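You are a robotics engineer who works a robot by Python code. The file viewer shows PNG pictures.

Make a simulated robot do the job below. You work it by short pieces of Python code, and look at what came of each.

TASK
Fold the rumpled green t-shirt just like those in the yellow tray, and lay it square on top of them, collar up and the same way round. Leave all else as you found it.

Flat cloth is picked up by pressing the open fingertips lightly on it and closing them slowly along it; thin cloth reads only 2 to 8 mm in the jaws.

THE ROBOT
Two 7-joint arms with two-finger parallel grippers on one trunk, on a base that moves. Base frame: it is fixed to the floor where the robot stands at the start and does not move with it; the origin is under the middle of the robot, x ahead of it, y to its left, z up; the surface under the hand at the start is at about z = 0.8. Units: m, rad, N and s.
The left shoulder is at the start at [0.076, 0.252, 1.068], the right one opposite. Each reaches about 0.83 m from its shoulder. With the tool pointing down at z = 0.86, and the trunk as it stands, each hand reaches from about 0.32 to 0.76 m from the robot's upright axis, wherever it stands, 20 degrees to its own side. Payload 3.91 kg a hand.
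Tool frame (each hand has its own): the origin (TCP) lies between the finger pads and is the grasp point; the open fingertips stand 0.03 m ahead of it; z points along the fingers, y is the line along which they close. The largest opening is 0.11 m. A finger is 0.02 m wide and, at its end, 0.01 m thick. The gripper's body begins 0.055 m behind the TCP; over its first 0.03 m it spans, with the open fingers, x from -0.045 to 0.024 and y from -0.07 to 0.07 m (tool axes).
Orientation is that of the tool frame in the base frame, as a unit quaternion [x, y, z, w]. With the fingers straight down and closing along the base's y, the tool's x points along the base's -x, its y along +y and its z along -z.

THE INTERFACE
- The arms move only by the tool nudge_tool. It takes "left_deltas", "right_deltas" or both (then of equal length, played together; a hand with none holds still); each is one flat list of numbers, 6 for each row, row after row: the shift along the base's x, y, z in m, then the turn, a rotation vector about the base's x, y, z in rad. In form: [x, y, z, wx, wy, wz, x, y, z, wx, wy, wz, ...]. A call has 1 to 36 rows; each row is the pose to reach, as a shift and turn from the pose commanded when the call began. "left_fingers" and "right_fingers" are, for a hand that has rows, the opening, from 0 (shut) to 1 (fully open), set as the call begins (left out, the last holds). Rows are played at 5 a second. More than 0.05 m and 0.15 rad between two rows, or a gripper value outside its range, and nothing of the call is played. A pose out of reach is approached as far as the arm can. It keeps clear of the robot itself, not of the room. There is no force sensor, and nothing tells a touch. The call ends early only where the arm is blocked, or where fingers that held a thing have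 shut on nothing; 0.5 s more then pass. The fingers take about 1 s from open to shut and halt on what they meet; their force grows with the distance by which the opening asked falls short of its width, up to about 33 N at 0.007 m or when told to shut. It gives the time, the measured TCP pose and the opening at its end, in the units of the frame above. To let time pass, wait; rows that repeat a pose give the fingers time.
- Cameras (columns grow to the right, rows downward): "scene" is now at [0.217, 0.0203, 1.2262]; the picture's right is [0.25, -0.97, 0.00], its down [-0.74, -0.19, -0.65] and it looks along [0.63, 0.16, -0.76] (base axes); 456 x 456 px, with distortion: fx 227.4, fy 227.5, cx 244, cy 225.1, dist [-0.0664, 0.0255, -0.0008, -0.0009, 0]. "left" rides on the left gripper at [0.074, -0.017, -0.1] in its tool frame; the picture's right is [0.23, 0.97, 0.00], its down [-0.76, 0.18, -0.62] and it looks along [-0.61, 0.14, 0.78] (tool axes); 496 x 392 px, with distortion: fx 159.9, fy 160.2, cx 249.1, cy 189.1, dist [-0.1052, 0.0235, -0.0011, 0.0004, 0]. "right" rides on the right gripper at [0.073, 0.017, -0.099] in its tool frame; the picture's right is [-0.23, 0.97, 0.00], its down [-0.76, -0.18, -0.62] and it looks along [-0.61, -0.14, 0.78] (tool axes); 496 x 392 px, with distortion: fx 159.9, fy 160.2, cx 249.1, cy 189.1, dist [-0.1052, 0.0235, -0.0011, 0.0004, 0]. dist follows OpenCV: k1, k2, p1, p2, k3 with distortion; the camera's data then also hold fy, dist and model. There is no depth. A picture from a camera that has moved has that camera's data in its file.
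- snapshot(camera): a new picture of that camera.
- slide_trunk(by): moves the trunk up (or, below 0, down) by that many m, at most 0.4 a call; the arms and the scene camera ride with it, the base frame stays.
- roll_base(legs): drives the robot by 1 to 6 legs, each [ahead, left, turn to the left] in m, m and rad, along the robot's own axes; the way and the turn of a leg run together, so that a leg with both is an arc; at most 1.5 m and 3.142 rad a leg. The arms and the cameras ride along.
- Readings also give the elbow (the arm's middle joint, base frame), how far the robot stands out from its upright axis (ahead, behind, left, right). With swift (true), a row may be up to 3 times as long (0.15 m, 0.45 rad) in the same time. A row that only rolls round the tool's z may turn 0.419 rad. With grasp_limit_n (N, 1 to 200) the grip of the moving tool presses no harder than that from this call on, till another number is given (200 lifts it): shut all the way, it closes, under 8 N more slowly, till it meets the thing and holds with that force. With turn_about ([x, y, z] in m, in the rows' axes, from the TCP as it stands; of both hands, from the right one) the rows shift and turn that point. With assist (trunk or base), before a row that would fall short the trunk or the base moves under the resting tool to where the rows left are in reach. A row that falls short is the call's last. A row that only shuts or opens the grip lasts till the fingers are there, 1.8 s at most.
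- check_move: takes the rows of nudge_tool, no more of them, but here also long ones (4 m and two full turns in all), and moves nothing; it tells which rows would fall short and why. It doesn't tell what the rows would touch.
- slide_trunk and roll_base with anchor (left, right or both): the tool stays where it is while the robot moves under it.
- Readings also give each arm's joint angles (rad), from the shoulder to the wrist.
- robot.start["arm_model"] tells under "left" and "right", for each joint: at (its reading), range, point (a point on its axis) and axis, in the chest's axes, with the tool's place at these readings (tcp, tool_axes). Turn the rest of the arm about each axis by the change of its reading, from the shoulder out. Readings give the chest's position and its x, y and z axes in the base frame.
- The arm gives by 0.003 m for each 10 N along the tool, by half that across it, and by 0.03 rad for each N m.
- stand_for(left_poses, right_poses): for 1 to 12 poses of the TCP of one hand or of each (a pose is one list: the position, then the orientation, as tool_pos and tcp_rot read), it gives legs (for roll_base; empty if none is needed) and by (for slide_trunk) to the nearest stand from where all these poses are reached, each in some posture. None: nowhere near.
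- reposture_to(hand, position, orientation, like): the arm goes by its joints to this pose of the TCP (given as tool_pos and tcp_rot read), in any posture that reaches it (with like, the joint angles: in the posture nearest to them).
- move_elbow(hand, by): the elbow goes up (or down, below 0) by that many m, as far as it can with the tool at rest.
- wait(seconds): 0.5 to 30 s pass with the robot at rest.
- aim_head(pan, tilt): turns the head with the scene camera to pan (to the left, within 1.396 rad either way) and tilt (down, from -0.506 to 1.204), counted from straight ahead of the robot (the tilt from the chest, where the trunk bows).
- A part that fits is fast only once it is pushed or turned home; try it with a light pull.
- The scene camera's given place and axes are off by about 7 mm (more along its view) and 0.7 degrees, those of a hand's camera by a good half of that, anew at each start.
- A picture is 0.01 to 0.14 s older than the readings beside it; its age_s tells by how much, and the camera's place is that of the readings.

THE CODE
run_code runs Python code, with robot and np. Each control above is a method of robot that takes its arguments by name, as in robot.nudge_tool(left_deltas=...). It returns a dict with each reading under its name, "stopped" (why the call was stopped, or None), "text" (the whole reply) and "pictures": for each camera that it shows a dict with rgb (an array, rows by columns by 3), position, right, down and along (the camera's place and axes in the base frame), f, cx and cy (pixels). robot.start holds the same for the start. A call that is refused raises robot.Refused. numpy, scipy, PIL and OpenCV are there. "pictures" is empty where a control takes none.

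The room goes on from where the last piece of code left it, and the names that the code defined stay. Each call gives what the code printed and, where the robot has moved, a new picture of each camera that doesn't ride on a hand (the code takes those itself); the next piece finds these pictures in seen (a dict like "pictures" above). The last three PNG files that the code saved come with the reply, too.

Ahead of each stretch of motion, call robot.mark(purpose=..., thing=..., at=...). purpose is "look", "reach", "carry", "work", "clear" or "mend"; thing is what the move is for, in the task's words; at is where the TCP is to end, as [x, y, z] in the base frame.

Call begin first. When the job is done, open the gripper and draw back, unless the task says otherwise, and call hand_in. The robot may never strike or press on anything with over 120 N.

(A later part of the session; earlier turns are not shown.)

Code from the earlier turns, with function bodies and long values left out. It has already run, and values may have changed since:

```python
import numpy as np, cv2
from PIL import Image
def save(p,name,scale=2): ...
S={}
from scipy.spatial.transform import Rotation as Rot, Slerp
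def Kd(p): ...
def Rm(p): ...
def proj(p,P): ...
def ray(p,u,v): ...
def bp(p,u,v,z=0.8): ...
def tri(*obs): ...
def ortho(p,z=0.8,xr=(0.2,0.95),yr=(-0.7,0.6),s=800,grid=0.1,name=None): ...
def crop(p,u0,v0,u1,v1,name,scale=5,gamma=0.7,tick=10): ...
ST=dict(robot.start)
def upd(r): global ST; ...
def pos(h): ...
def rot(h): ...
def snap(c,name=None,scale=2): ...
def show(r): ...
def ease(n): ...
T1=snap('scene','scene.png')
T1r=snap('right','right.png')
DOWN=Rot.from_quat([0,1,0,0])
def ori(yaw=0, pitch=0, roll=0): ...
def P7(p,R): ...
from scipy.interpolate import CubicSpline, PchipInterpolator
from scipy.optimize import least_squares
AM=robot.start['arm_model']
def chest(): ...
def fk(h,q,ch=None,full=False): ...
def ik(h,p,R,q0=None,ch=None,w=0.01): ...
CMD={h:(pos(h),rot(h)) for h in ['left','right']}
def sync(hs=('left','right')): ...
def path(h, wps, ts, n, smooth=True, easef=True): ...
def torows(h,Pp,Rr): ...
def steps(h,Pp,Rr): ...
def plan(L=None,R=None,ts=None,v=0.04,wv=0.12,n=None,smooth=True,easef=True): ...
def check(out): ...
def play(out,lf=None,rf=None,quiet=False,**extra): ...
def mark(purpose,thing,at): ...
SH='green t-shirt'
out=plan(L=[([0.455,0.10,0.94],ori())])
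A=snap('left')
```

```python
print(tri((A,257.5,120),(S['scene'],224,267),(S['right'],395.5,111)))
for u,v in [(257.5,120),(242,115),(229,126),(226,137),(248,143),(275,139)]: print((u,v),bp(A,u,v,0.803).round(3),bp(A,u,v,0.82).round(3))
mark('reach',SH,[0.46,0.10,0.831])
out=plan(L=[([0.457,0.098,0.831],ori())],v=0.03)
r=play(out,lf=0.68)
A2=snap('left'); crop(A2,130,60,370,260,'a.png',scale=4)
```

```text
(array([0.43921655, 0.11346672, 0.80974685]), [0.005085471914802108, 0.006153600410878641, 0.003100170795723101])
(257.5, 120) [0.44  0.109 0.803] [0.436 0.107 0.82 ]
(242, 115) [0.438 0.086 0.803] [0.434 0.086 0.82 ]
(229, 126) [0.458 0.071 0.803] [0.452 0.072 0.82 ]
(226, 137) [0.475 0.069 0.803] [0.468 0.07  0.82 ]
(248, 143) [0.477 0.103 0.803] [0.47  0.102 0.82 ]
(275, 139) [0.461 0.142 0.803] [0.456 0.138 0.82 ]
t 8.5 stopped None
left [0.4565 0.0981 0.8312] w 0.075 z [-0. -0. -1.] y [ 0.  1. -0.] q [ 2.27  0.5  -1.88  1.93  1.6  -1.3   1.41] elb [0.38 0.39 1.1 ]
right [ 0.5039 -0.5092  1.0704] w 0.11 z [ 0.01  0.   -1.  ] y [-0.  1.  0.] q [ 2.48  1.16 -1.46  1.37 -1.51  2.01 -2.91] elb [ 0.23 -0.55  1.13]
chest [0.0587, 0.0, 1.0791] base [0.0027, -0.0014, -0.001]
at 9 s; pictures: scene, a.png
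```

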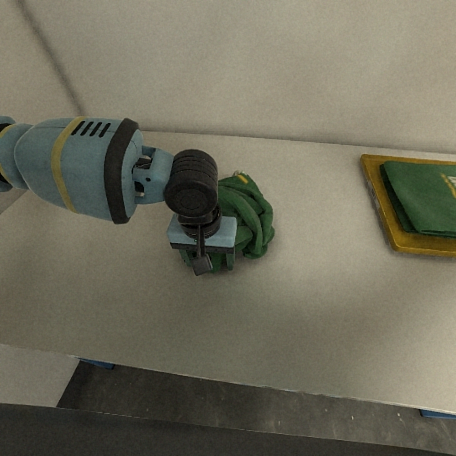

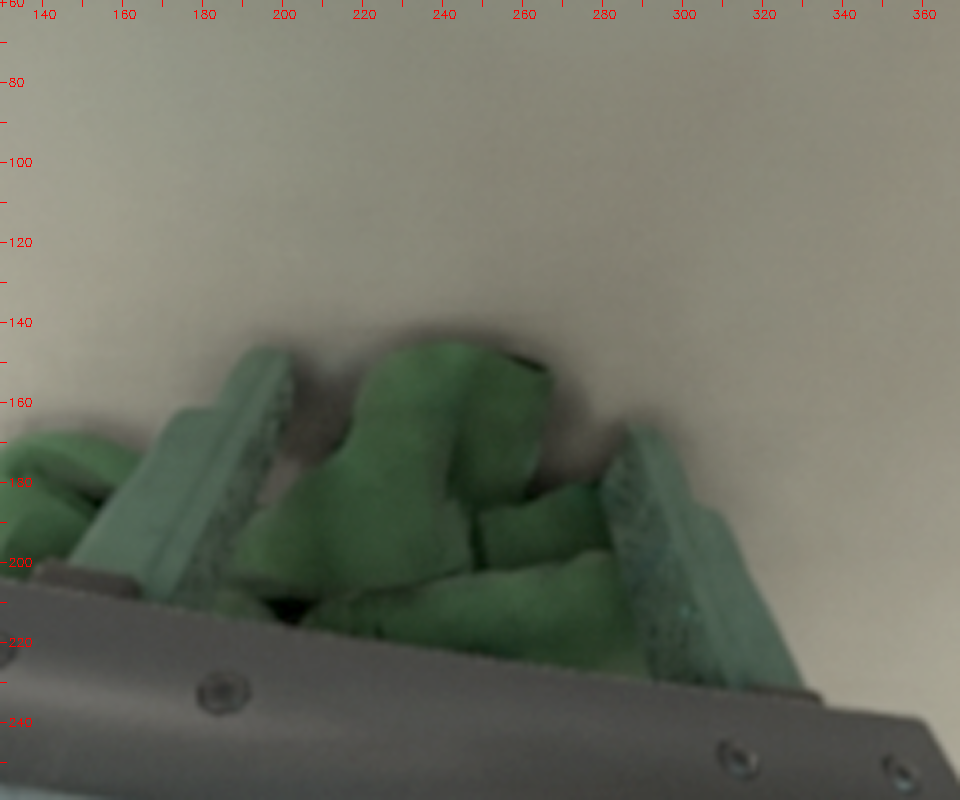

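```python
def grip(lf=None,rf=None,n=1,**kw):
    a={}
    if lf is not None: a.update(left_deltas=[0.]*6*n,left_fingers=float(lf))
    if rf is not None: a.update(right_deltas=[0.]*6*n,right_fingers=float(rf))
    r=upd(robot.nudge_tool(**a,**kw)); print('t',r['time'],'widths',r['left_width'],r['right_width'],r['stopped']); return r
r=grip(lf=0)
A2=snap('left'); crop(A2,130,60,370,260,'a.png',scale=4)
for z,pt in [(1.4,70),(1.5,80),(1.6,90),(1.7,100)]:
    print(z,check(plan(L=[([0.5,0.15,1.05],ori(0,20)),([0.55,0.2,z],ori(-10,pt))])))
```

```text
t 13.8 widths 0.0064 0.11 None
check: 16 rows; every row is in reach
1.4 every row is in reach
check: 19 rows; every row is in reach
1.5 every row is in reach
check: 22 rows; every row is in reach
1.6 every row is in reach
check: 24 rows; left hand would fall short: row 22, 23, 24 (row 22: joint 1 at its end (1 is at the shoulder); short by 0.017 m and 0.035 rad; the last pose is in reach with the trunk moved by 0.1 m; with assist the robot looks for a place from which the rows are in reach)
1.7 left hand would fall short: row 22, 23, 24 (row 22: joint 1 at its end (1 is at the shoulder); short by 0.017 m and 0.035 rad; the last pose is in reach with the trunk moved by 0.1 m; with assist the robot looks for a place from which the rows are in reach)
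at 14 s; pictures: scene, a.png
```

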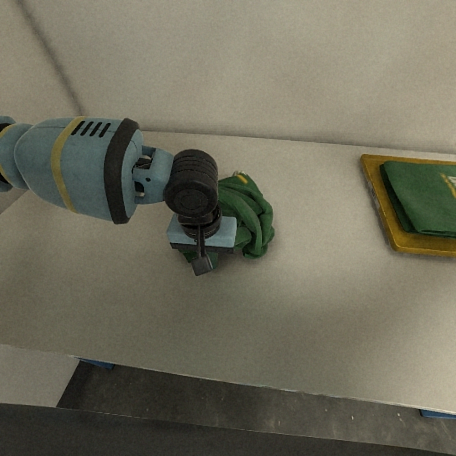

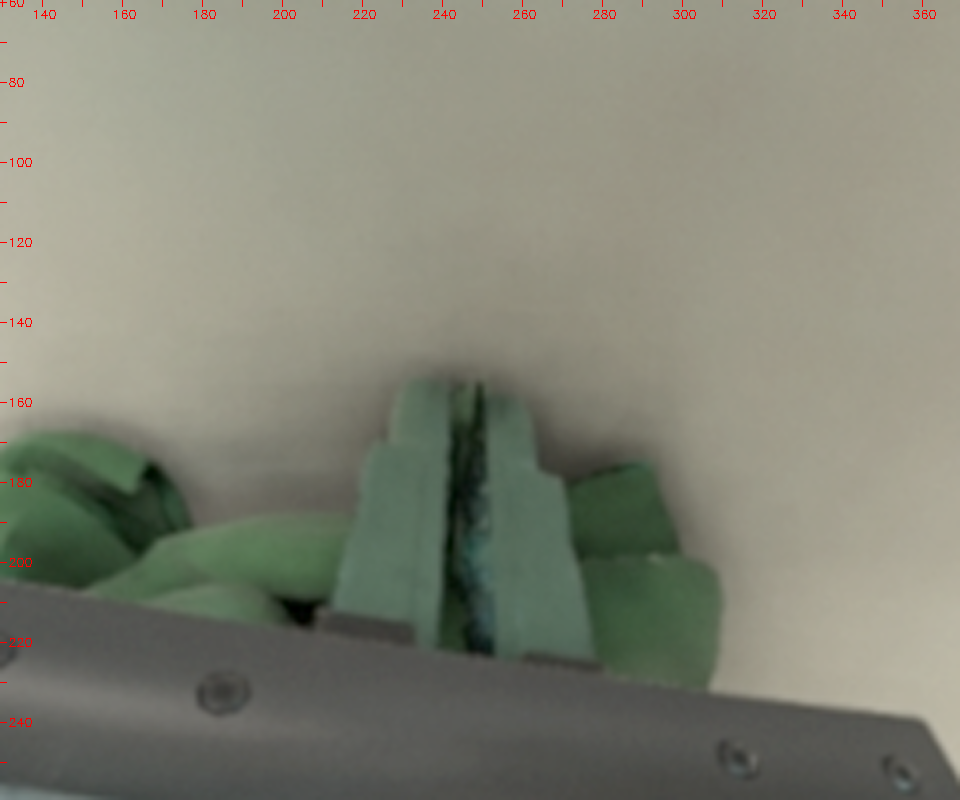

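```python
out=plan(L=[([0.49,0.11,1.05],ori(0,20)),([0.55,0.14,1.53],ori(-20,85))],
         R=[([0.47,-0.45,1.05],ori(10,12)),([0.42,-0.33,1.0],ori(30,40))],v=0.035)
check(out)
mark('work',SH+': lift to let it hang out',[0.55,0.14,1.71])
r=play(out)
r=upd(robot.slide_trunk(by=0.18)); show(r); sync(); print(r['text'])
r=upd(robot.aim_head(pan=0.3,tilt=0.35))
B=snap('scene','a.png');print({k:v for k,v in B.items() if k!='rgb'})
C=snap('right','b.png')
```

```text
check: 22 rows; every row is in reach
t 18.6 stopped None
left [0.5504 0.1407 1.5301] w 0.0064 z [ 0.94 -0.34 -0.09] y [ 0.34  0.94 -0.  ] q [ 2.78  0.36 -0.85  1.18  1.05 -1.37  0.48] elb [0.32 0.35 1.28]
right [ 0.4208 -0.3296  0.9998] w 0.11 z [ 0.56  0.32 -0.76] y [-0.5   0.87 -0.  ] q [ 2.29  1.62 -1.43  2.41 -1.55  1.11 -2.83] elb [ 0.09 -0.59  1.07]
chest [0.0591, 0.0, 1.0788] base [0.0027, -0.0014, -0.001]
t 21.7 stopped None
left [0.5548 0.1398 1.7069] w 0.0063 z [ 0.94 -0.34 -0.09] y [0.34 0.94 0.  ] q [ 2.22  0.15 -0.51  0.95  0.74 -1.35  0.22] elb [0.28 0.29 1.44]
right [ 0.4232 -0.3299  1.1789] w 0.11 z [ 0.56  0.32 -0.77] y [-0.5   0.87  0.  ] q [ 1.29  1.41 -0.89  2.2  -1.64  1.15 -2.87] elb [ 0.08 -0.58  1.24]
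chest [-0.0126, -0.0001, 1.2603] base [0.0029, -0.0014, -0.001]
time: 21.7
left_tool_pos: [0.5548, 0.1398, 1.7069]
left_tcp_rot: [0.13, 0.726, -0.116, 0.665]
left_width: 0.0063
left_joint angles: [2.215, 0.15, -0.513, 0.948, 0.74, -1.346, 0.216]
left_elbow: [0.282, 0.287, 1.442]
right_tool_pos: [0.4232, -0.3299, 1.1789]
right_tcp_rot: [-0.242, 0.908, 0.088, 0.33]
right_width: 0.11
right_joint angles: [1.292, 1.41, -0.89, 2.196, -1.644, 1.152, -2.869]
right_elbow: [0.0829, -0.5769, 1.244]
trunk travel left (down, up): [-0.511, 0.003]
robot x, y, heading: [0.0029, -0.0014, -0.001]
stands out: [0.59, 0.28, 0.36, 0.65]
chest position: [-0.0126, -0.0001, 1.2603]
chest axes: [[0.9907, 0.0, -0.1362], [0.0, 1.0, 0.0], [0.1362, 0.0, 0.9907]]
head pan, tilt: [0.099, 0.869]
{'position': array([0.1095, 0.0297, 1.4792]), 'right': array([ 0.2951, -0.9555,  0.    ]), 'down': array([-0.3282, -0.1013, -0.9392]), 'along': array([ 0.8973,  0.2772, -0.3434]), 'f': 227.4, 'cx': 244.0, 'cy': 225.1, 'fy': 227.5, 'dist': array([-0.0664,  0.0255, -0.0008, -0.0009,  0.    ]), 'model': 'radial', 'age_s': 0.033}
at 25 s; pictures: scene, a.png, b.png
```

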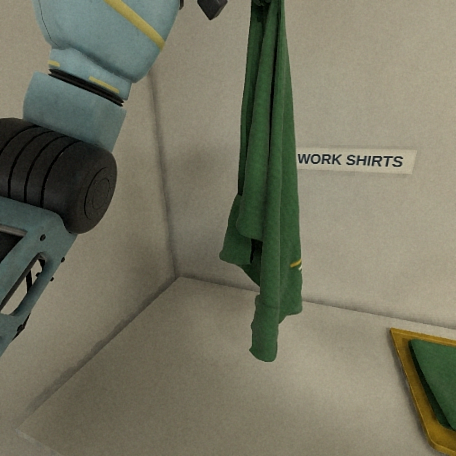

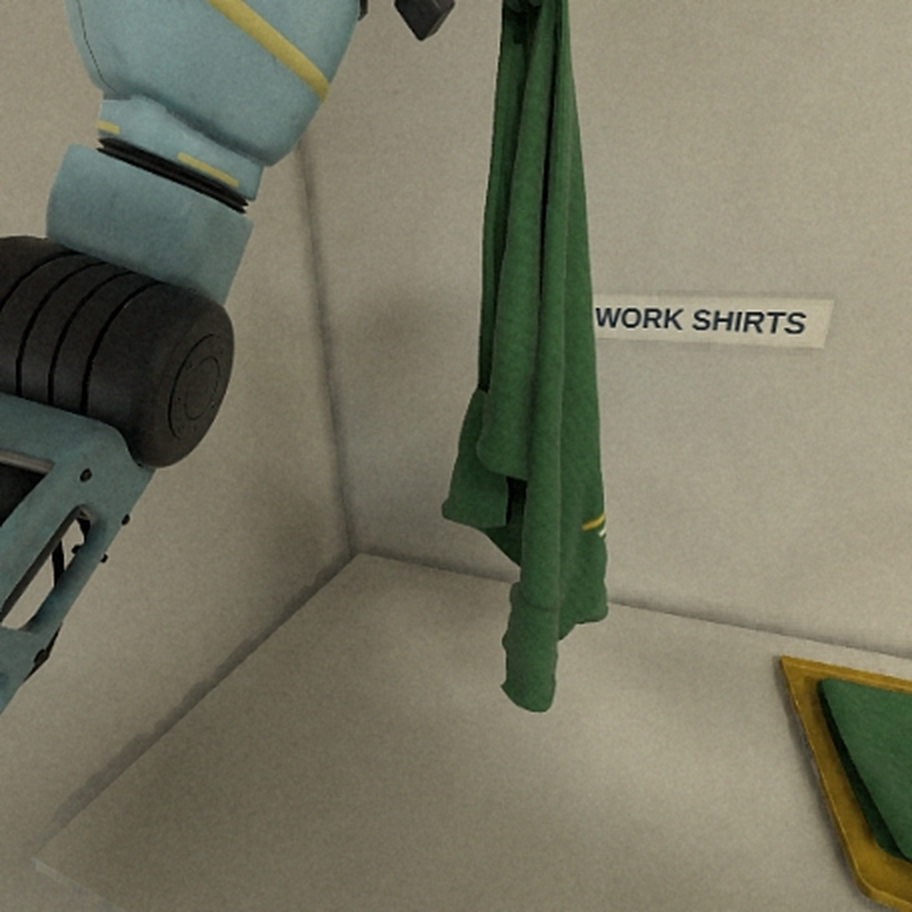

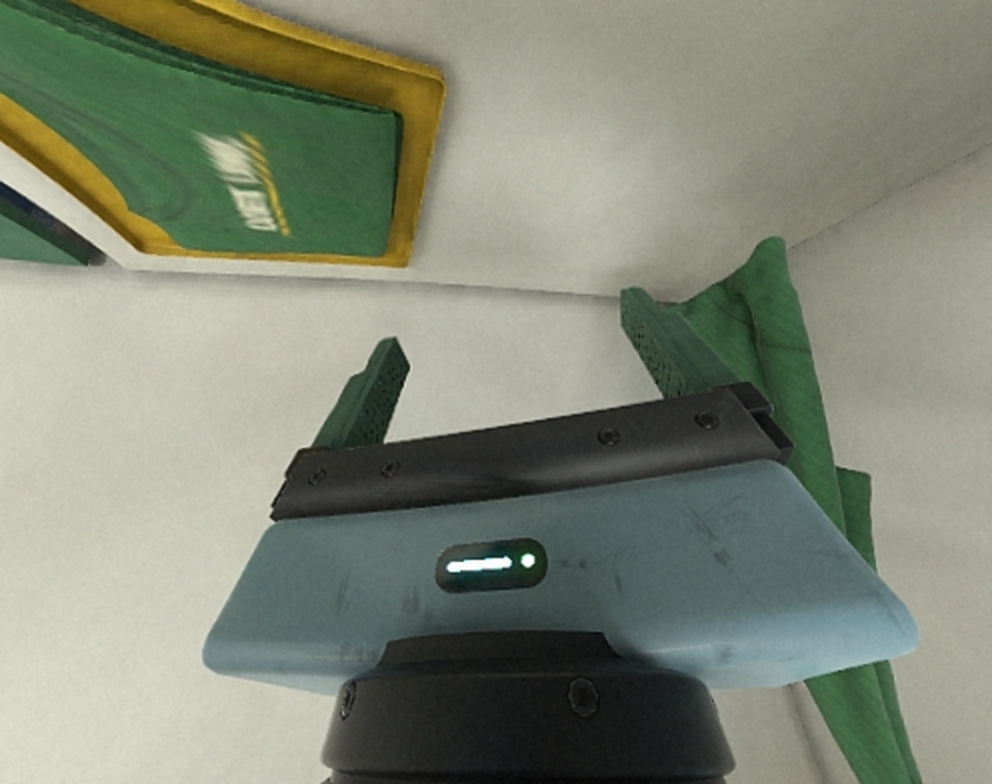

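```python
H1=B;H1r=C
crop(B,200,160,330,375,'a.png',scale=5,gamma=0.6)
crop(B,200,0,330,200,'b.png',scale=5,gamma=0.6)
H1l=snap('left','c.png')
for u,v in [(268,357),(303,307),(222,257),(252,238),(295,263)]:
    o,D=ray(B,u,v); t=(0.575-o[0])/D[0]; print((u,v),(o+D*t).round(3))
print(tri((B,268,357),(C,385,118)))
```

```text
(268, 357) [0.575 0.102 0.909]
(303, 307) [0.575 0.024 1.106]
(222, 257) [0.575 0.231 1.21 ]
(252, 238) [0.575 0.154 1.272]
(295, 263) [0.575 0.053 1.223]
(array([0.48920719, 0.08881441, 1.01010145]), [0.0023315619283716046, 0.0023315619283714815])
at 26 s; pictures: a.png, b.png, c.png
```

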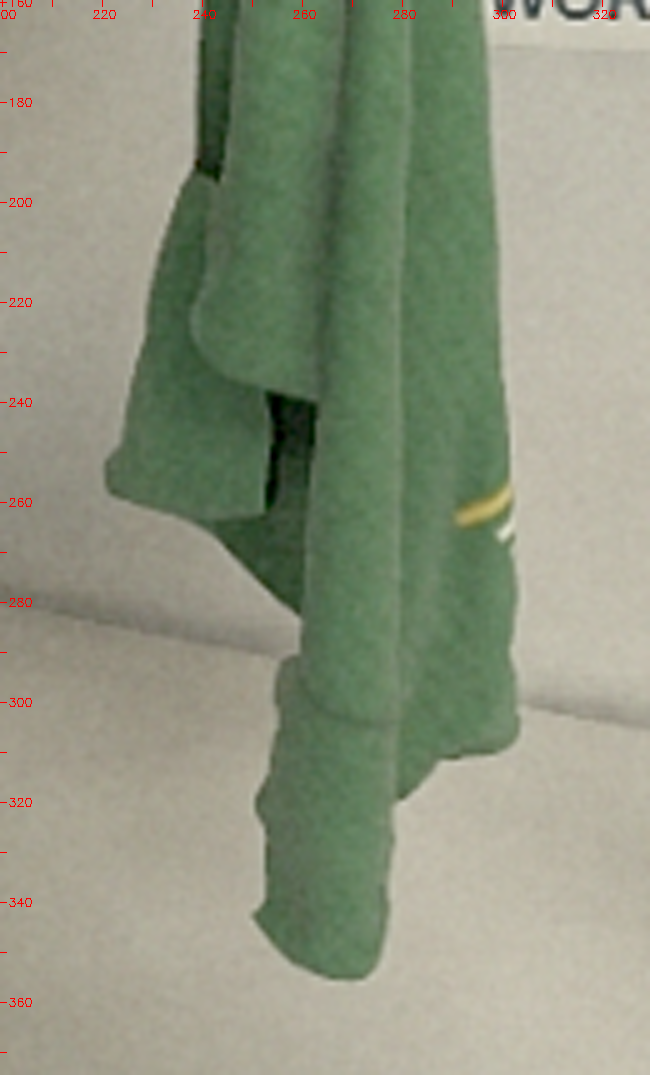

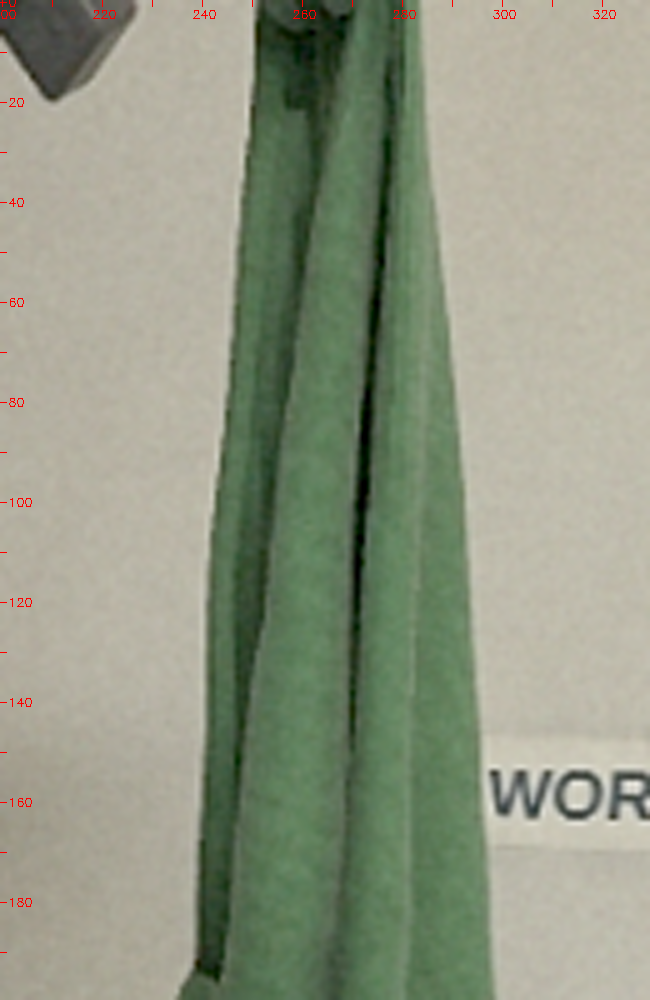

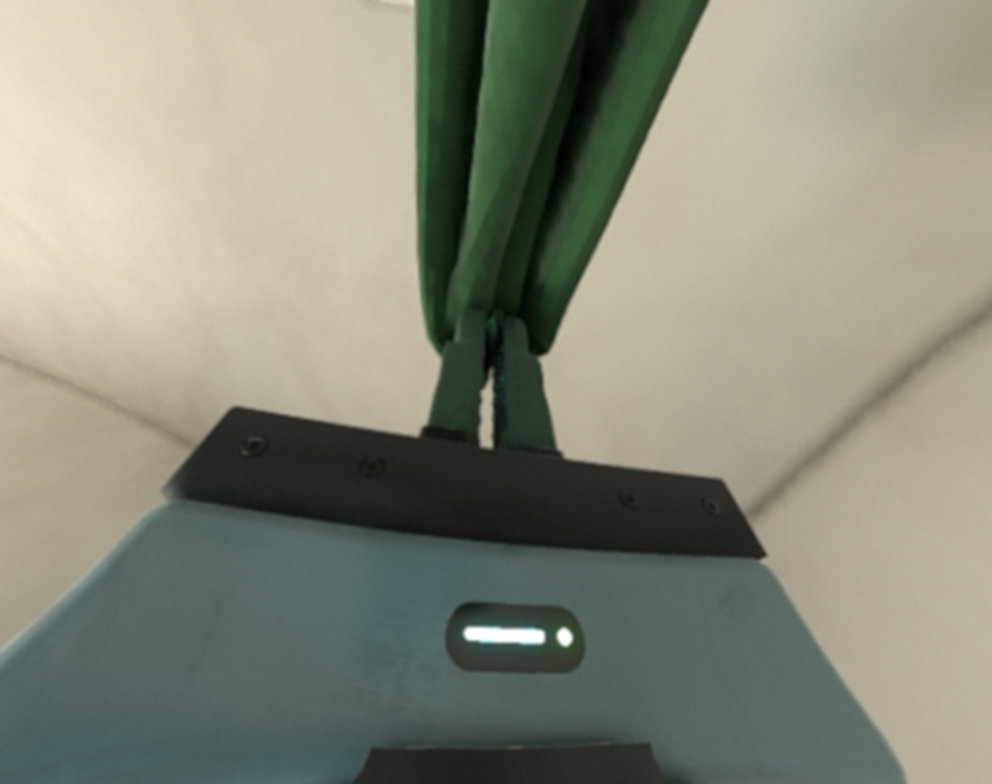

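```python
for yaw,p in [(25,[0.40,0.07,1.30]),(30,[0.39,0.06,1.30]),(15,[0.42,0.10,1.30])]:
    out=plan(R=[([0.42,-0.12,1.25],ori(30,70)),(p,ori(yaw,90))]); check(out)
    q,e1,e2=ik('right',np.array(p),ori(yaw,90)); print(q.round(2),e1,e2, fk('right',q,full=True)[2].round(2)[[3,5]])
```

```text
check: 12 rows; every row is in reach
[ 2.15  0.21 -1.75  2.25 -2.84  1.51 -1.25] 0.0028762317914453888 0.01628561439005807 [[ 0.31 -0.29  1.4 ]
 [ 0.23 -0.01  1.31]]
check: 12 rows; every row is in reach
[ 2.2   0.28 -1.78  2.31 -2.84  1.41 -1.22] 0.005538810373954399 0.03045829485732252 [[ 0.3  -0.32  1.41]
 [ 0.22 -0.03  1.31]]
check: 13 rows; every row is in reach
[ 2.04  0.05 -1.68  2.05 -2.84  1.69 -1.34] 0.0012360208508489785 0.007266300818714078 [[ 0.32 -0.24  1.37]
 [ 0.24  0.05  1.3 ]]
at 26 s; pictures: scene
```

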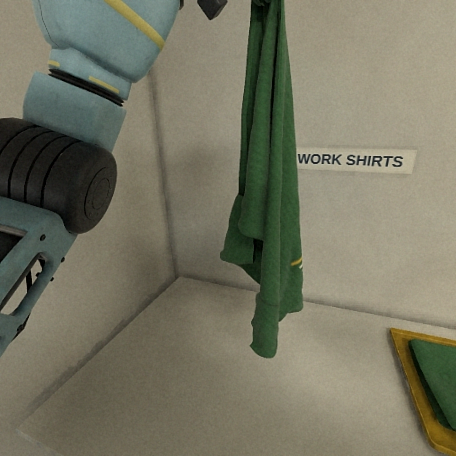

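```python
out=plan(R=[([0.42,-0.12,1.23],ori(30,75)),([0.40,0.075,1.28],ori(22,98))],v=0.035); check(out)
mark('reach',SH+': other hem corner',[0.51,0.14,1.32])
r=play(out,rf=0.7)
H2=snap('scene');H2r=snap('right')
crop(H2,200,160,330,375,'a.png',scale=5,gamma=0.6)
save(np.ascontiguousarray(H2r['rgb'][::-1,::-1]),'b.png',2.5)
```

```text
check: 13 rows; right hand would fall short: row 8, 9, 10, 11, 12, 13 (row 8: joint 4, 5 at its end (1 is at the shoulder); short by 0.007 m and 0.017 rad; another posture of the arm reaches the last pose; with assist the robot looks for a place from which the rows are in reach)
!! short: time: 28.1
left_tool_pos: [0.5507, 0.1405, 1.7091]
left_tcp_rot: [0.13, 0.726, -0.116, 0.666]
left_width: 0.0063
left_joint angles: [2.217, 0.15, -0.513, 0.949, 0.74, -1.349, 0.218]
left_elbow: [0.282, 0.287, 1.442]
right_tool_pos: [0.4157, -0.0734, 1.2437]
right_tcp_rot: [-0.188, 0.741, 0.155, 0.625]
right_width: 0.077
right_joint angles: [1.201, 0.665, -0.974, 2.492, -2.857, 1.333, -2.115]
right_elbow: [0.256, -0.4381, 1.1379]
right hand out of reach, approached as far as the arm can: row 8 (row 8: joint 4, 5 at its end (1 is at the shoulder); short by 0.007 m and 0.017 rad)
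right joints allow a turn about the tool's z of: [5.236, -1.047]
trunk travel left (down, up): [-0.511, 0.003]
robot x, y, heading: [0.0027, -0.0013, -0.001]
stands out: [0.58, 0.28, 0.36, 0.52]
chest position: [-0.0141, 0.0, 1.2603]
chest axes: [[0.9909, -0.0001, -0.1348], [0.0001, 1.0, -0.0001], [0.1348, 0.0001, 0.9909]]
head pan, tilt: [0.3, 0.351]
at 29 s; pictures: scene, a.png, b.png
```

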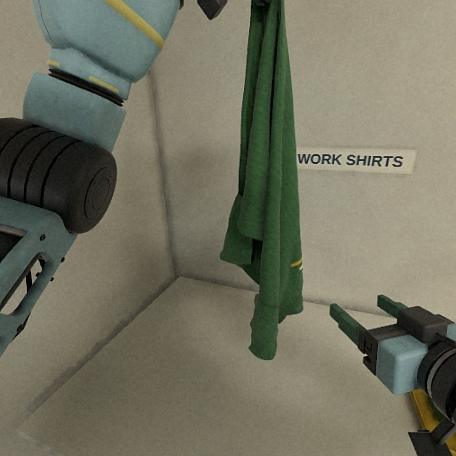

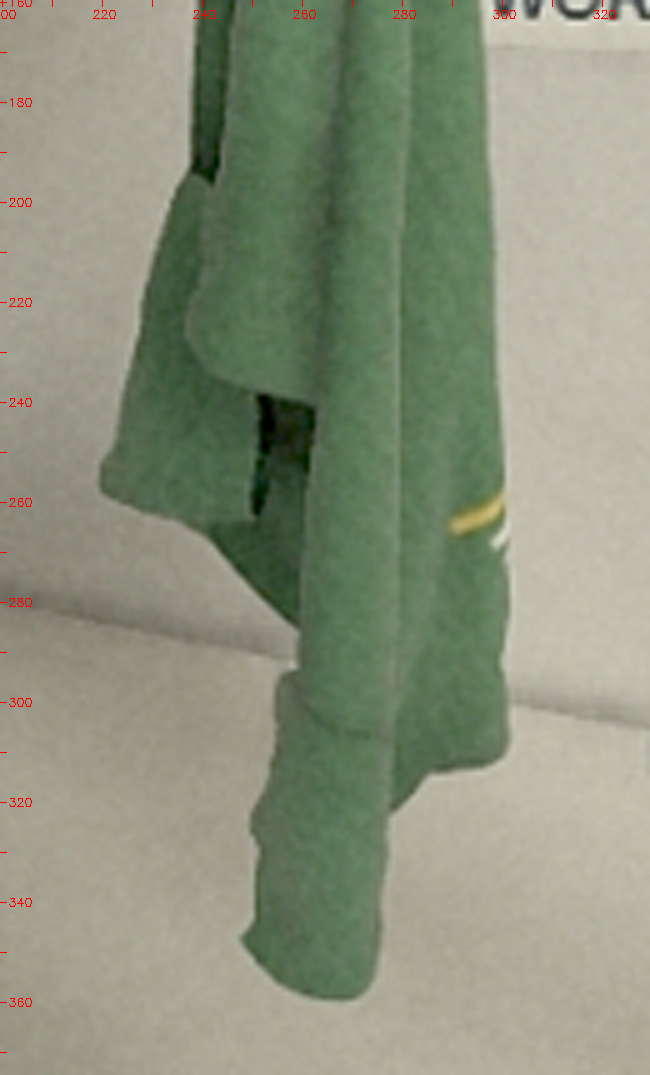

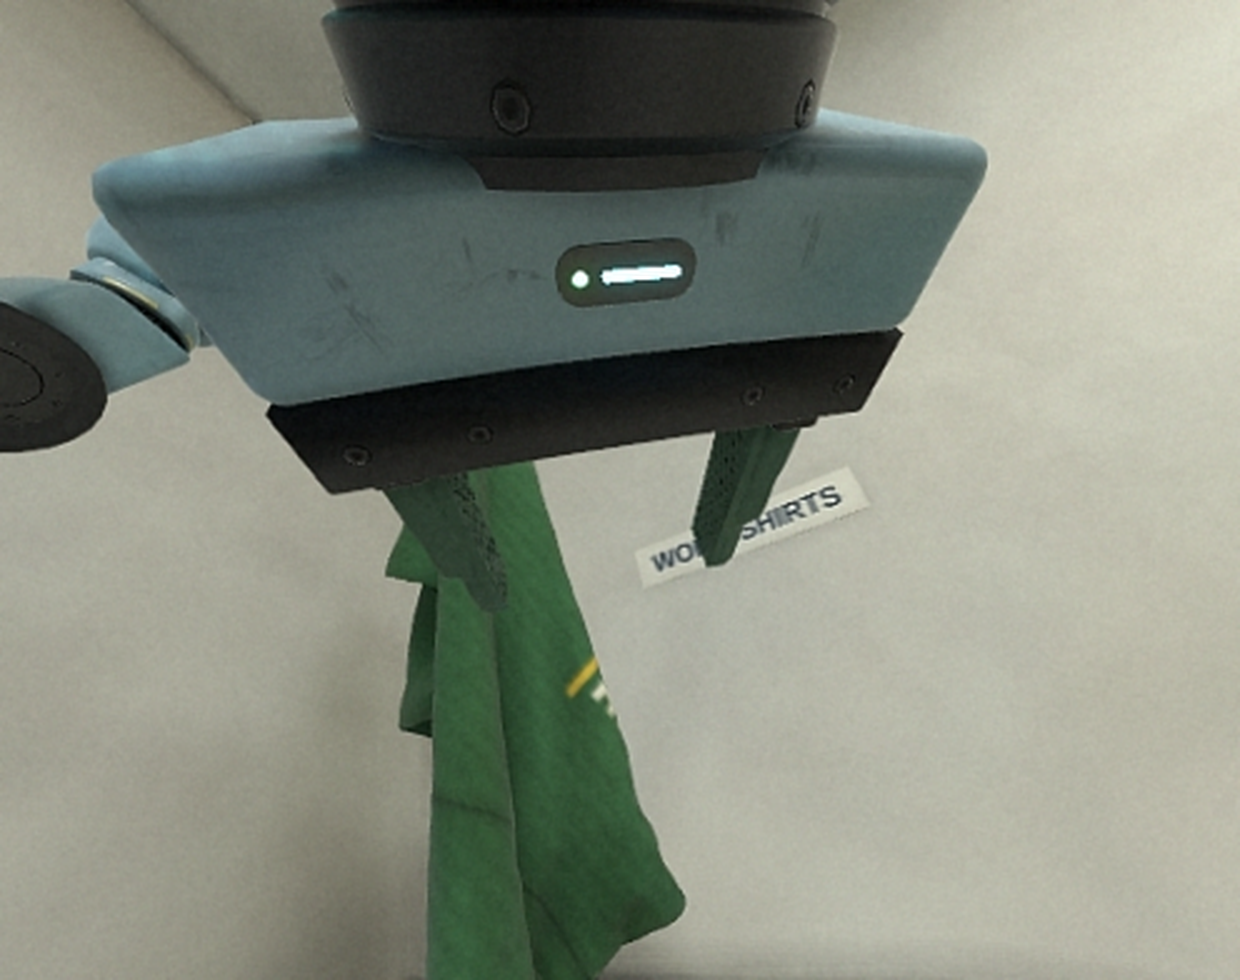

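```python
def fl(x,y,s=2.5): return (495-((x+.5)/s-.5),391-((y+.5)/s-.5))
print('flap',tri((H2,238,226),(H2r,*fl(386,574))))
print('flap b',tri((H2,243,235),(H2r,*fl(386,574))))
print('sleeve L',tri((H2,220,257),(H2r,*fl(400,728))))
print('bar',tri((H2,290,264.5),(H2r,*fl(569,693))))
print('collar',tri((H2,301,309),(H2r,*fl(685,908))))
print('seam',tri((H2,268,305),(H2r,*fl(470,808))))
print('old flap',tri((H1,239,226),(H1r,435,236)))
def cropf(p,u0,v0,u1,v1,name,scale=5,gamma=0.7):
    crop(p,u0,v0,u1,v1,name,scale,gamma); 
crop(H2r,270,80,370,210,'a.png',scale=8,gamma=0.55)
# epipolar curve of the flap corner
o,D=ray(H2r,*fl(386,574))
for t in np.arange(0.2,0.45,0.025): X=o+D*t; print(X.round(3),proj(H2,X).round(1),proj(H1r,X).round(1))
```

```text
flap (array([0.5077952 , 0.16362511, 1.32544788]), [0.0024093655295410778, 0.0024093655295410756])
flap b (array([0.49393159, 0.14731779, 1.31530938]), [0.0045149625656994916, 0.004514962565699905])
sleeve L (array([0.5733512 , 0.23239197, 1.21475661]), [0.004636807962813075, 0.004636807962813317])
bar (array([0.59021587, 0.06241534, 1.21124187]), [0.0033911713366165863, 0.003391171336616501])
collar (array([0.63090762, 0.02572638, 1.05654629]), [0.0034792808907706542, 0.0034792808907708186])
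seam (array([0.50926551, 0.09439521, 1.1541413 ]), [0.006947017108451725, 0.006947017108451564])
old flap (array([0.50431242, 0.16446217, 1.31952264]), [0.005544983107040302, 0.0055449831070403])
[0.419 0.038 1.265] [[297.3 288.5]] [[462.  221.3]]
[0.432 0.057 1.274] [[286.9 276.8]] [[455.6 225.4]]
[0.446 0.076 1.283] [[277.1 266. ]] [[450.1 229. ]]
[0.46  0.094 1.293] [[268.1 255.9]] [[445.3 232.2]]
[0.473 0.113 1.302] [[259.6 246.4]] [[441. 235.]]
[0.487 0.132 1.312] [[251.6 237.6]] [[437.3 237.6]]
[0.5   0.15  1.321] [[244.2 229.3]] [[434.  239.9]]
[0.514 0.169 1.33 ] [[237.2 221.5]] [[431. 242.]]
[0.528 0.188 1.34 ] [[230.7 214.2]] [[428.2 243.9]]
[0.541 0.207 1.349] [[224.5 207.3]] [[425.8 245.7]]
at 29 s; pictures: a.png
```

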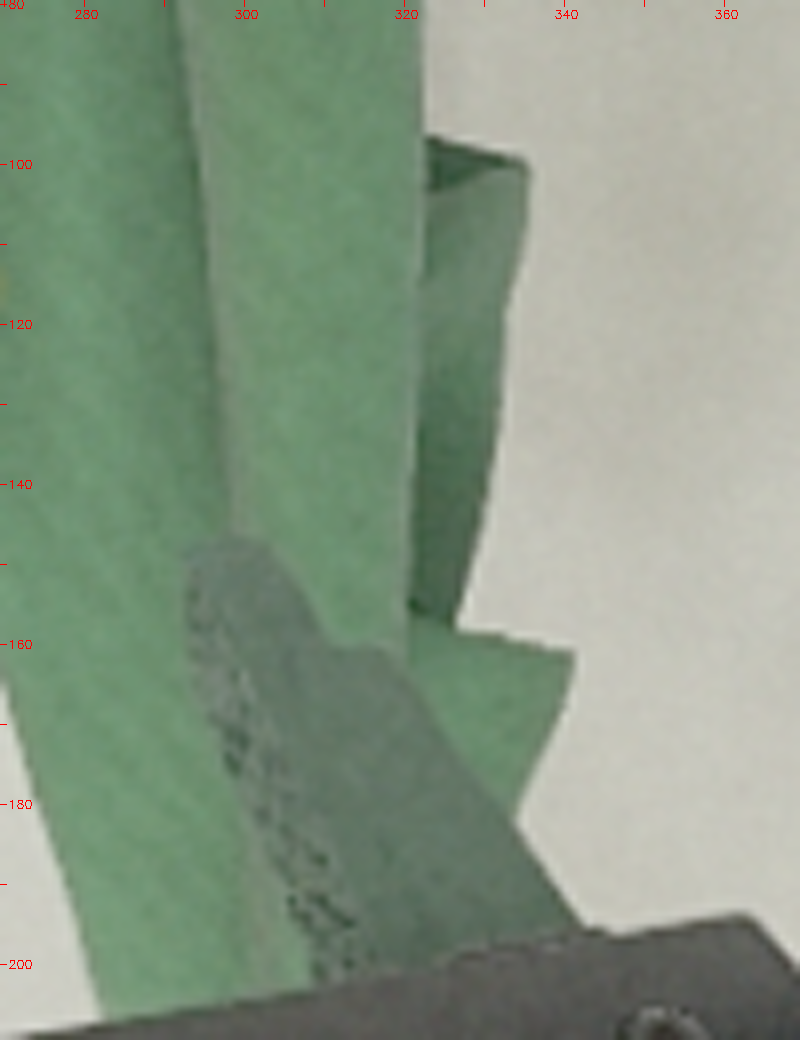

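```python
def go(out,lf=None,rf=None,**kw):
    t=check(out)
    if 'every row is in reach' not in t: print('NOT PLAYED'); return None
    return play(out,lf,rf,**kw)
out=plan(L=[([0.60,0.13,1.63],ori(35,85))],R=[([0.435,0.06,1.29],ori(18,65))],v=0.02,wv=0.08)
mark('reach',SH+': other hem corner',[0.55,0.10,1.26])
r=go(out)
if r:
    r=upd(robot.wait(seconds=1.5))
    H3=snap('scene');H3r=snap('right')
    crop(H3,190,170,360,400,'a.png',scale=4,gamma=0.6)
    save(np.ascontiguousarray(H3r['rgb'][::-1,::-1]),'b.png',2.5)
```

```text
check: 13 rows; every row is in reach
t 32.9 stopped None
left [0.5952 0.1306 1.633 ] w 0.0062 z [ 0.82  0.57 -0.09] y [-0.58  0.82 -0.  ] q [ 2.26 -0.14 -0.96  0.6   0.04 -1.58  0.84] elb [0.27 0.18 1.44]
right [0.4344 0.0598 1.2902] w 0.077 z [ 0.86  0.28 -0.42] y [-0.31  0.95 -0.  ] q [ 1.76  0.18 -1.26  2.04 -2.53  1.69 -1.8 ] elb [ 0.34 -0.28  1.29]
chest [-0.015, 0.0002, 1.2609] base [0.0027, -0.0014, -0.001]
at 35 s; pictures: scene, a.png, b.png
```

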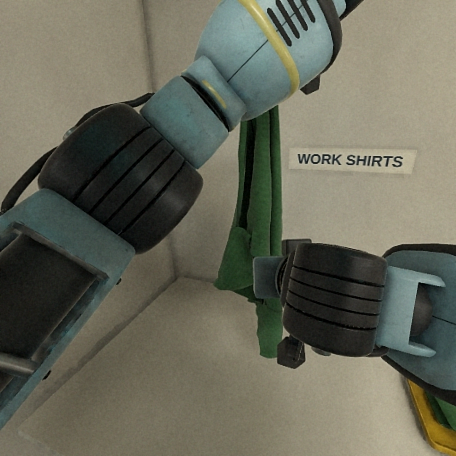

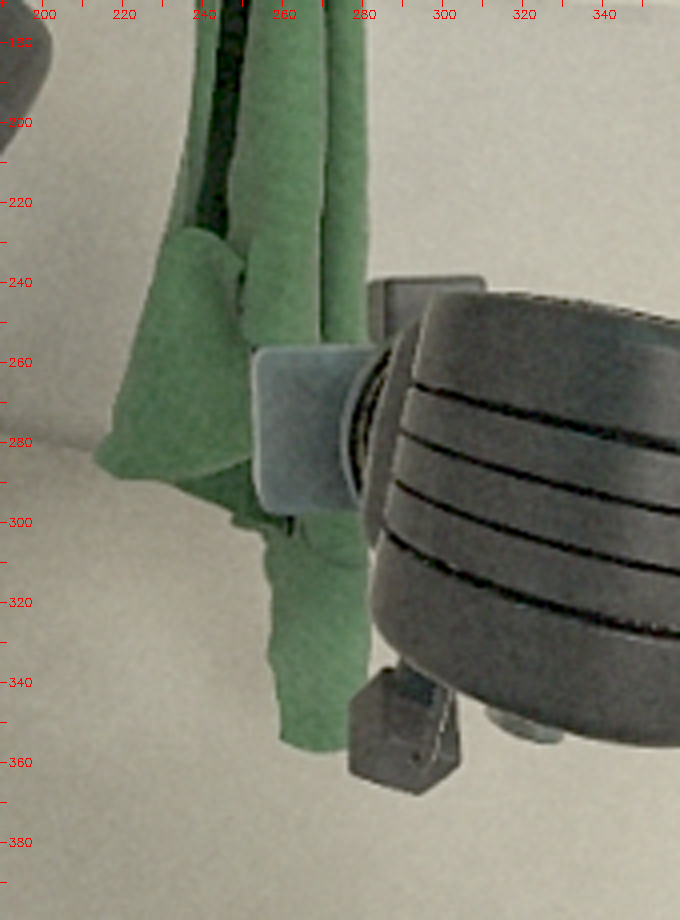

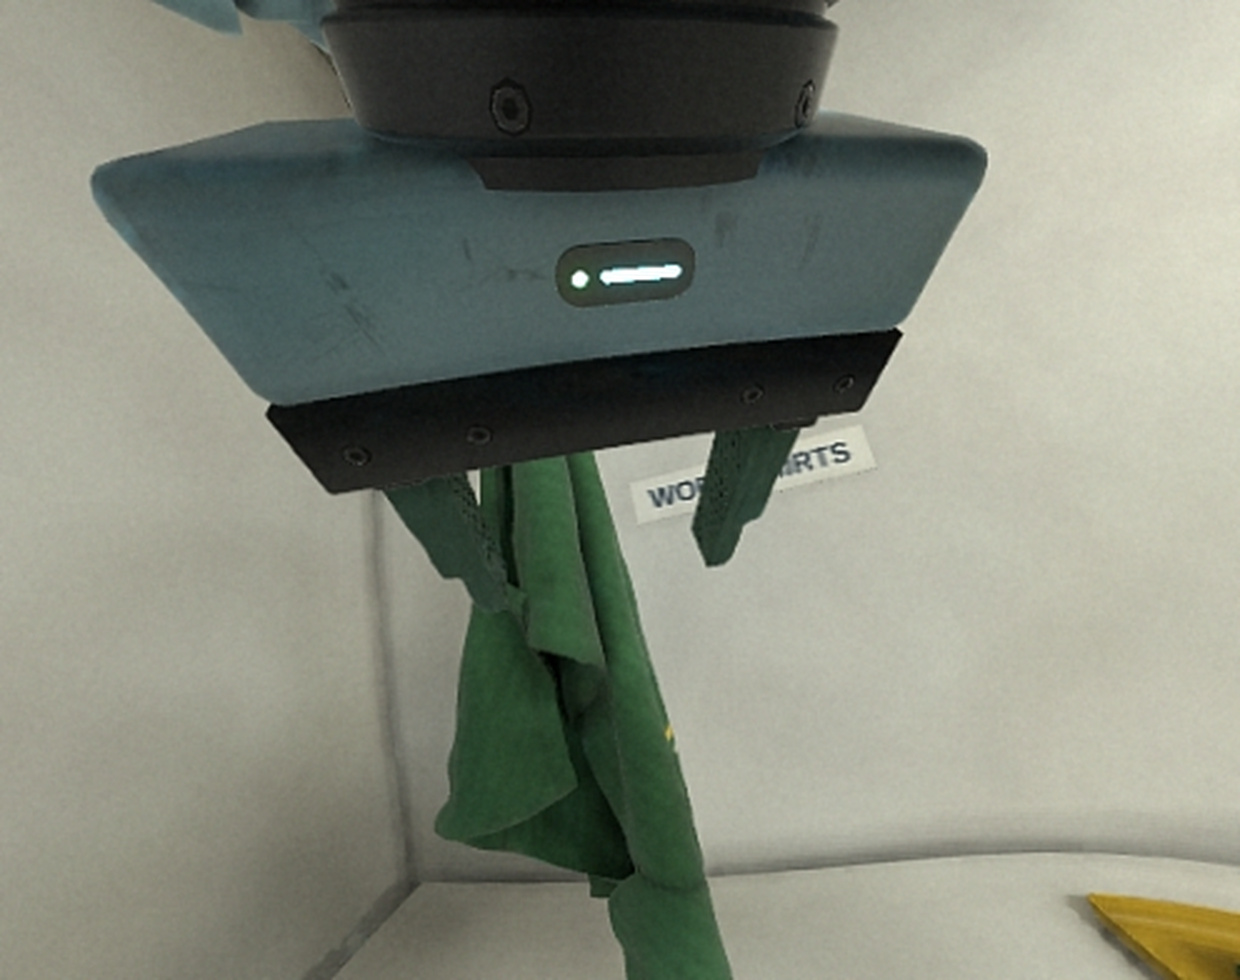

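```python
def cropflip(p,u0,v0,u1,v1,name,scale=8,gamma=0.55,tick=10,marks=()):
    a=p['rgb'][v0:v1,u0:u1][::-1,::-1]
    a=(255*(a/255.)**gamma).astype(np.uint8)
    im=cv2.resize(a,None,fx=scale,fy=scale,interpolation=cv2.INTER_CUBIC)
    for u in range(-(-u0//tick)*tick,u1,tick):
        c=int((u1-1-u+.5)*scale);cv2.line(im,(c,0),(c,6),(255,0,0),1)
        if u%(2*tick)==0: cv2.putText(im,str(u),(c-10,18),0,0.4,(255,0,0),1)
    for v in range(-(-v0//tick)*tick,v1,tick):
        c=int((v1-1-v+.5)*scale);cv2.line(im,(0,c),(6,c),(255,0,0),1)
        if v%(2*tick)==0: cv2.putText(im,str(v),(8,c+4),0,0.4,(255,0,0),1)
    for X in marks:
        u,v=proj(p,X)[0]
        if np.isfinite(u): cv2.circle(im,(int((u1-1-u+.5)*scale),int((v1-1-v+.5)*scale)),5,(255,0,255),1)
    Image.fromarray(im).save(name)
tip0=np.array([0.5507,0.1405,1.7091]);Rz=Rot.from_euler('z',55,degrees=True)
pred=pos('left')+Rz.apply(np.array([0.505,0.16,1.323])-tip0);print(pred,proj(H3r,pred),proj(H3,pred))
cropflip(H3r,220,70,330,215,'a.png',scale=7,marks=[pred])
crop(H3,225,190,290,270,'b.png',scale=10,gamma=0.55)
print(tri((H3,249.5,253),(H3r,*fl(528,646))))
print('sleeve',tri((H3,213,285),(H3r,*fl(436,828))))
```

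```text
[0.55351409 0.10434949 1.2467    ] [[255.49664832 137.00917638]] [[271.21504468 254.73775467]]
(array([0.54712938, 0.15018637, 1.24818109]), [0.0021440070295043654, 0.0021440070295043663])
sleeve (array([0.56485971, 0.25106794, 1.13494979]), [0.005528329404884564, 0.005528329404884783])
at 35 s; pictures: a.png, b.png
```

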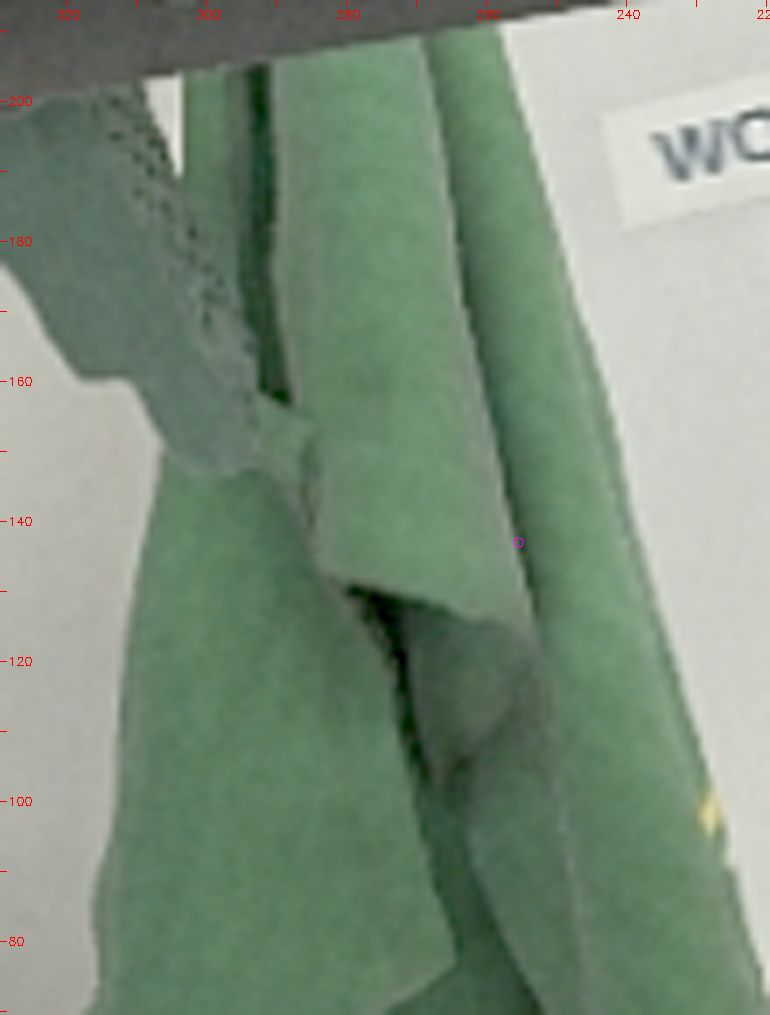

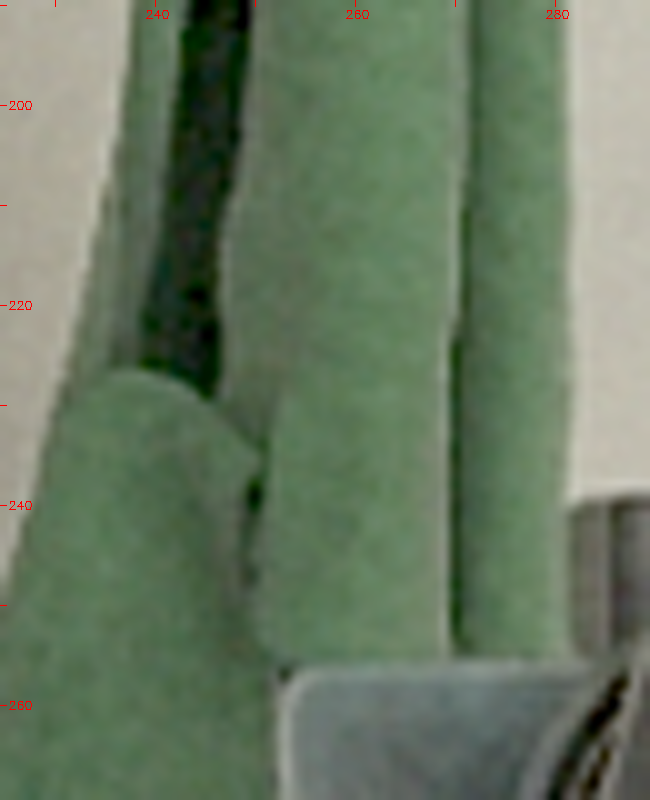

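```python
out=plan(R=[([0.485,0.118,1.275],ori(10,75))],v=0.025,wv=0.08)
r=go(out,rf=0.6)
if r:
    H4r=snap('right');H4=snap('scene')
    cropflip(H4r,190,60,330,215,'a.png',scale=6,marks=[[0.547,0.15,1.248]])
```

```text
check: 4 rows; every row is in reach
t 36.1 stopped None
left [0.5955 0.1304 1.6329] w 0.0062 z [ 0.82  0.57 -0.09] y [-0.57  0.82 -0.  ] q [ 2.26 -0.14 -0.96  0.6   0.04 -1.58  0.83] elb [0.27 0.18 1.44]
right [0.4846 0.1182 1.2752] w 0.066 z [ 0.95  0.17 -0.25] y [-0.17  0.98 -0.  ] q [ 1.93 -0.   -1.58  1.75 -2.66  1.56 -1.52] elb [ 0.33 -0.22  1.33]
chest [-0.0145, 0.0001, 1.2607] base [0.0027, -0.0014, -0.001]
at 37 s; pictures: scene, a.png
```

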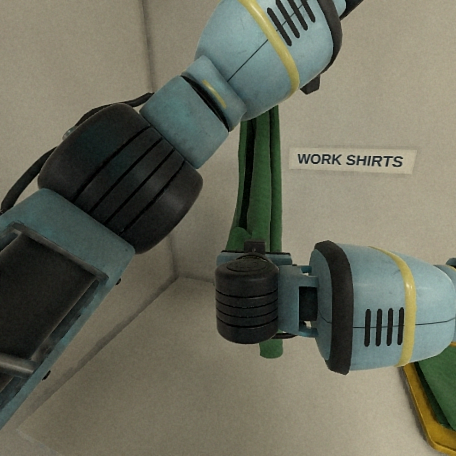

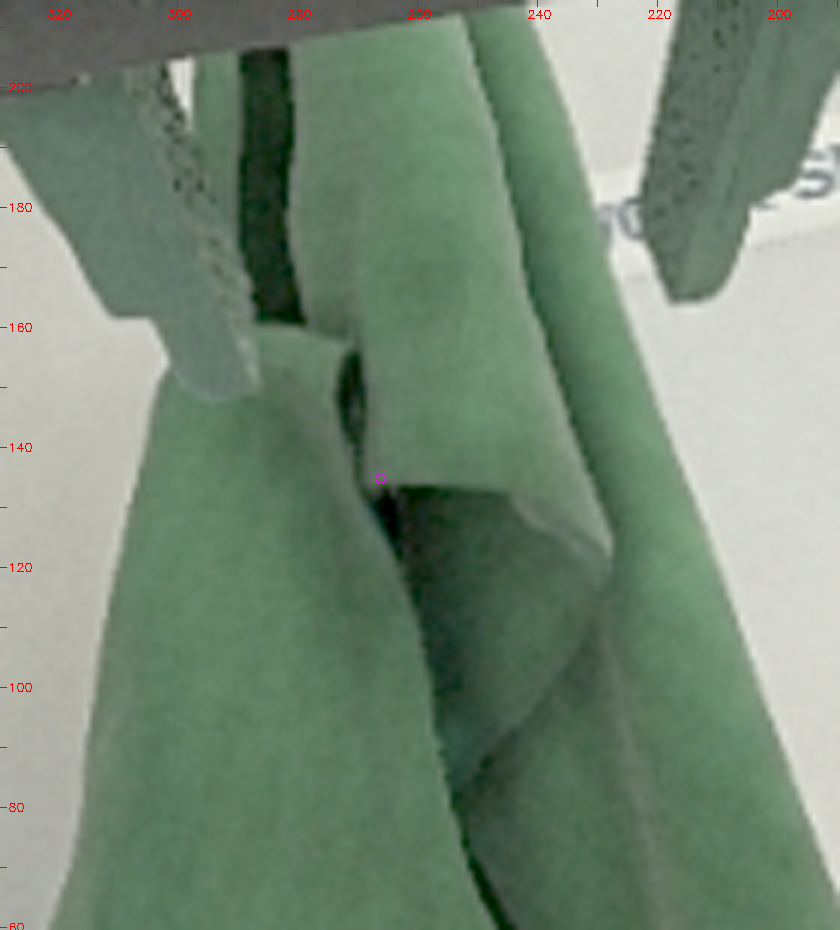

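```python
print('corner',tri((H4r,268,133),(H3r,284,133),(H3,249.5,253)))
print('bend',tri((H4r,228,121),(H3r,254,123)))
print('back',tri((H4r,253,82),(H3r,265,102)))
print('sleeve tip',tri((H4r,271,157),(H3r,285,154),(H3,250.5,235)))
for u,v in [(245,132),(228,121),(236,125),(268,133),(269,160),(243,170)]:
    o,D=ray(H4r,u,v);print((u,v),[ (o+D*(x-o[0])/D[0]).round(3) for x in (0.54,0.56,0.58)])
```

```text
corner (array([0.54986298, 0.15180842, 1.24721954]), [0.0013425602768048865, 0.0029634553080055462, 0.001799595526285033])
bend (array([0.57549637, 0.11287614, 1.2236047 ]), [0.0008661232250512957, 0.0008661232250516369])
back (array([0.64599284, 0.16471221, 1.17439843]), [0.0008115387489448946, 0.0008115387489448405])
sleeve tip (array([0.57259715, 0.15643535, 1.28052579]), [0.0008959374761618631, 0.0017568286930391432, 0.0011469134248785935])
(245, 132) [array([0.54 , 0.128, 1.24 ]), array([0.56 , 0.129, 1.241]), array([0.58 , 0.131, 1.242])]
(228, 121) [array([0.54 , 0.113, 1.225]), array([0.56 , 0.113, 1.225]), array([0.58 , 0.113, 1.224])]
(236, 125) [array([0.54 , 0.12 , 1.231]), array([0.56 , 0.121, 1.231]), array([0.58 , 0.122, 1.231])]
(268, 133) [array([0.54 , 0.151, 1.246]), array([0.56 , 0.155, 1.248]), array([0.58, 0.16, 1.25])]
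(269, 160) [array([0.54 , 0.147, 1.274]), array([0.56 , 0.151, 1.28 ]), array([0.58 , 0.155, 1.285])]
(243, 170) [array([0.54 , 0.116, 1.278]), array([0.56 , 0.116, 1.284]), array([0.58 , 0.117, 1.29 ])]
at 37 s; pictures: none, as the robot has not moved
```

```python
Rg=ori(8,80); tip=np.array([0.574,0.134,1.257]); p=tip-0.03*Rg.as_matrix()[:,2]
out=plan(R=[(p,Rg)],v=0.018)
r=go(out,rf=0.52)
H5r=snap('right'); cropflip(H5r,190,90,330,215,'a.png',scale=6)
```

```text
check: 4 rows; every row is in reach
t 37.9 stopped None
left [0.5957 0.1303 1.6327] w 0.0062 z [ 0.82  0.57 -0.09] y [-0.57  0.82 -0.  ] q [ 2.26 -0.14 -0.96  0.6   0.04 -1.58  0.83] elb [0.27 0.18 1.44]
right [0.5447 0.1299 1.2621] w 0.057 z [ 0.98  0.14 -0.17] y [-0.14  0.99 -0.  ] q [ 2.04 -0.08 -1.81  1.53 -2.66  1.36 -1.36] elb [ 0.32 -0.2   1.36]
chest [-0.0139, -0.0001, 1.26] base [0.0027, -0.0014, -0.001]
at 39 s; pictures: scene, a.png
```

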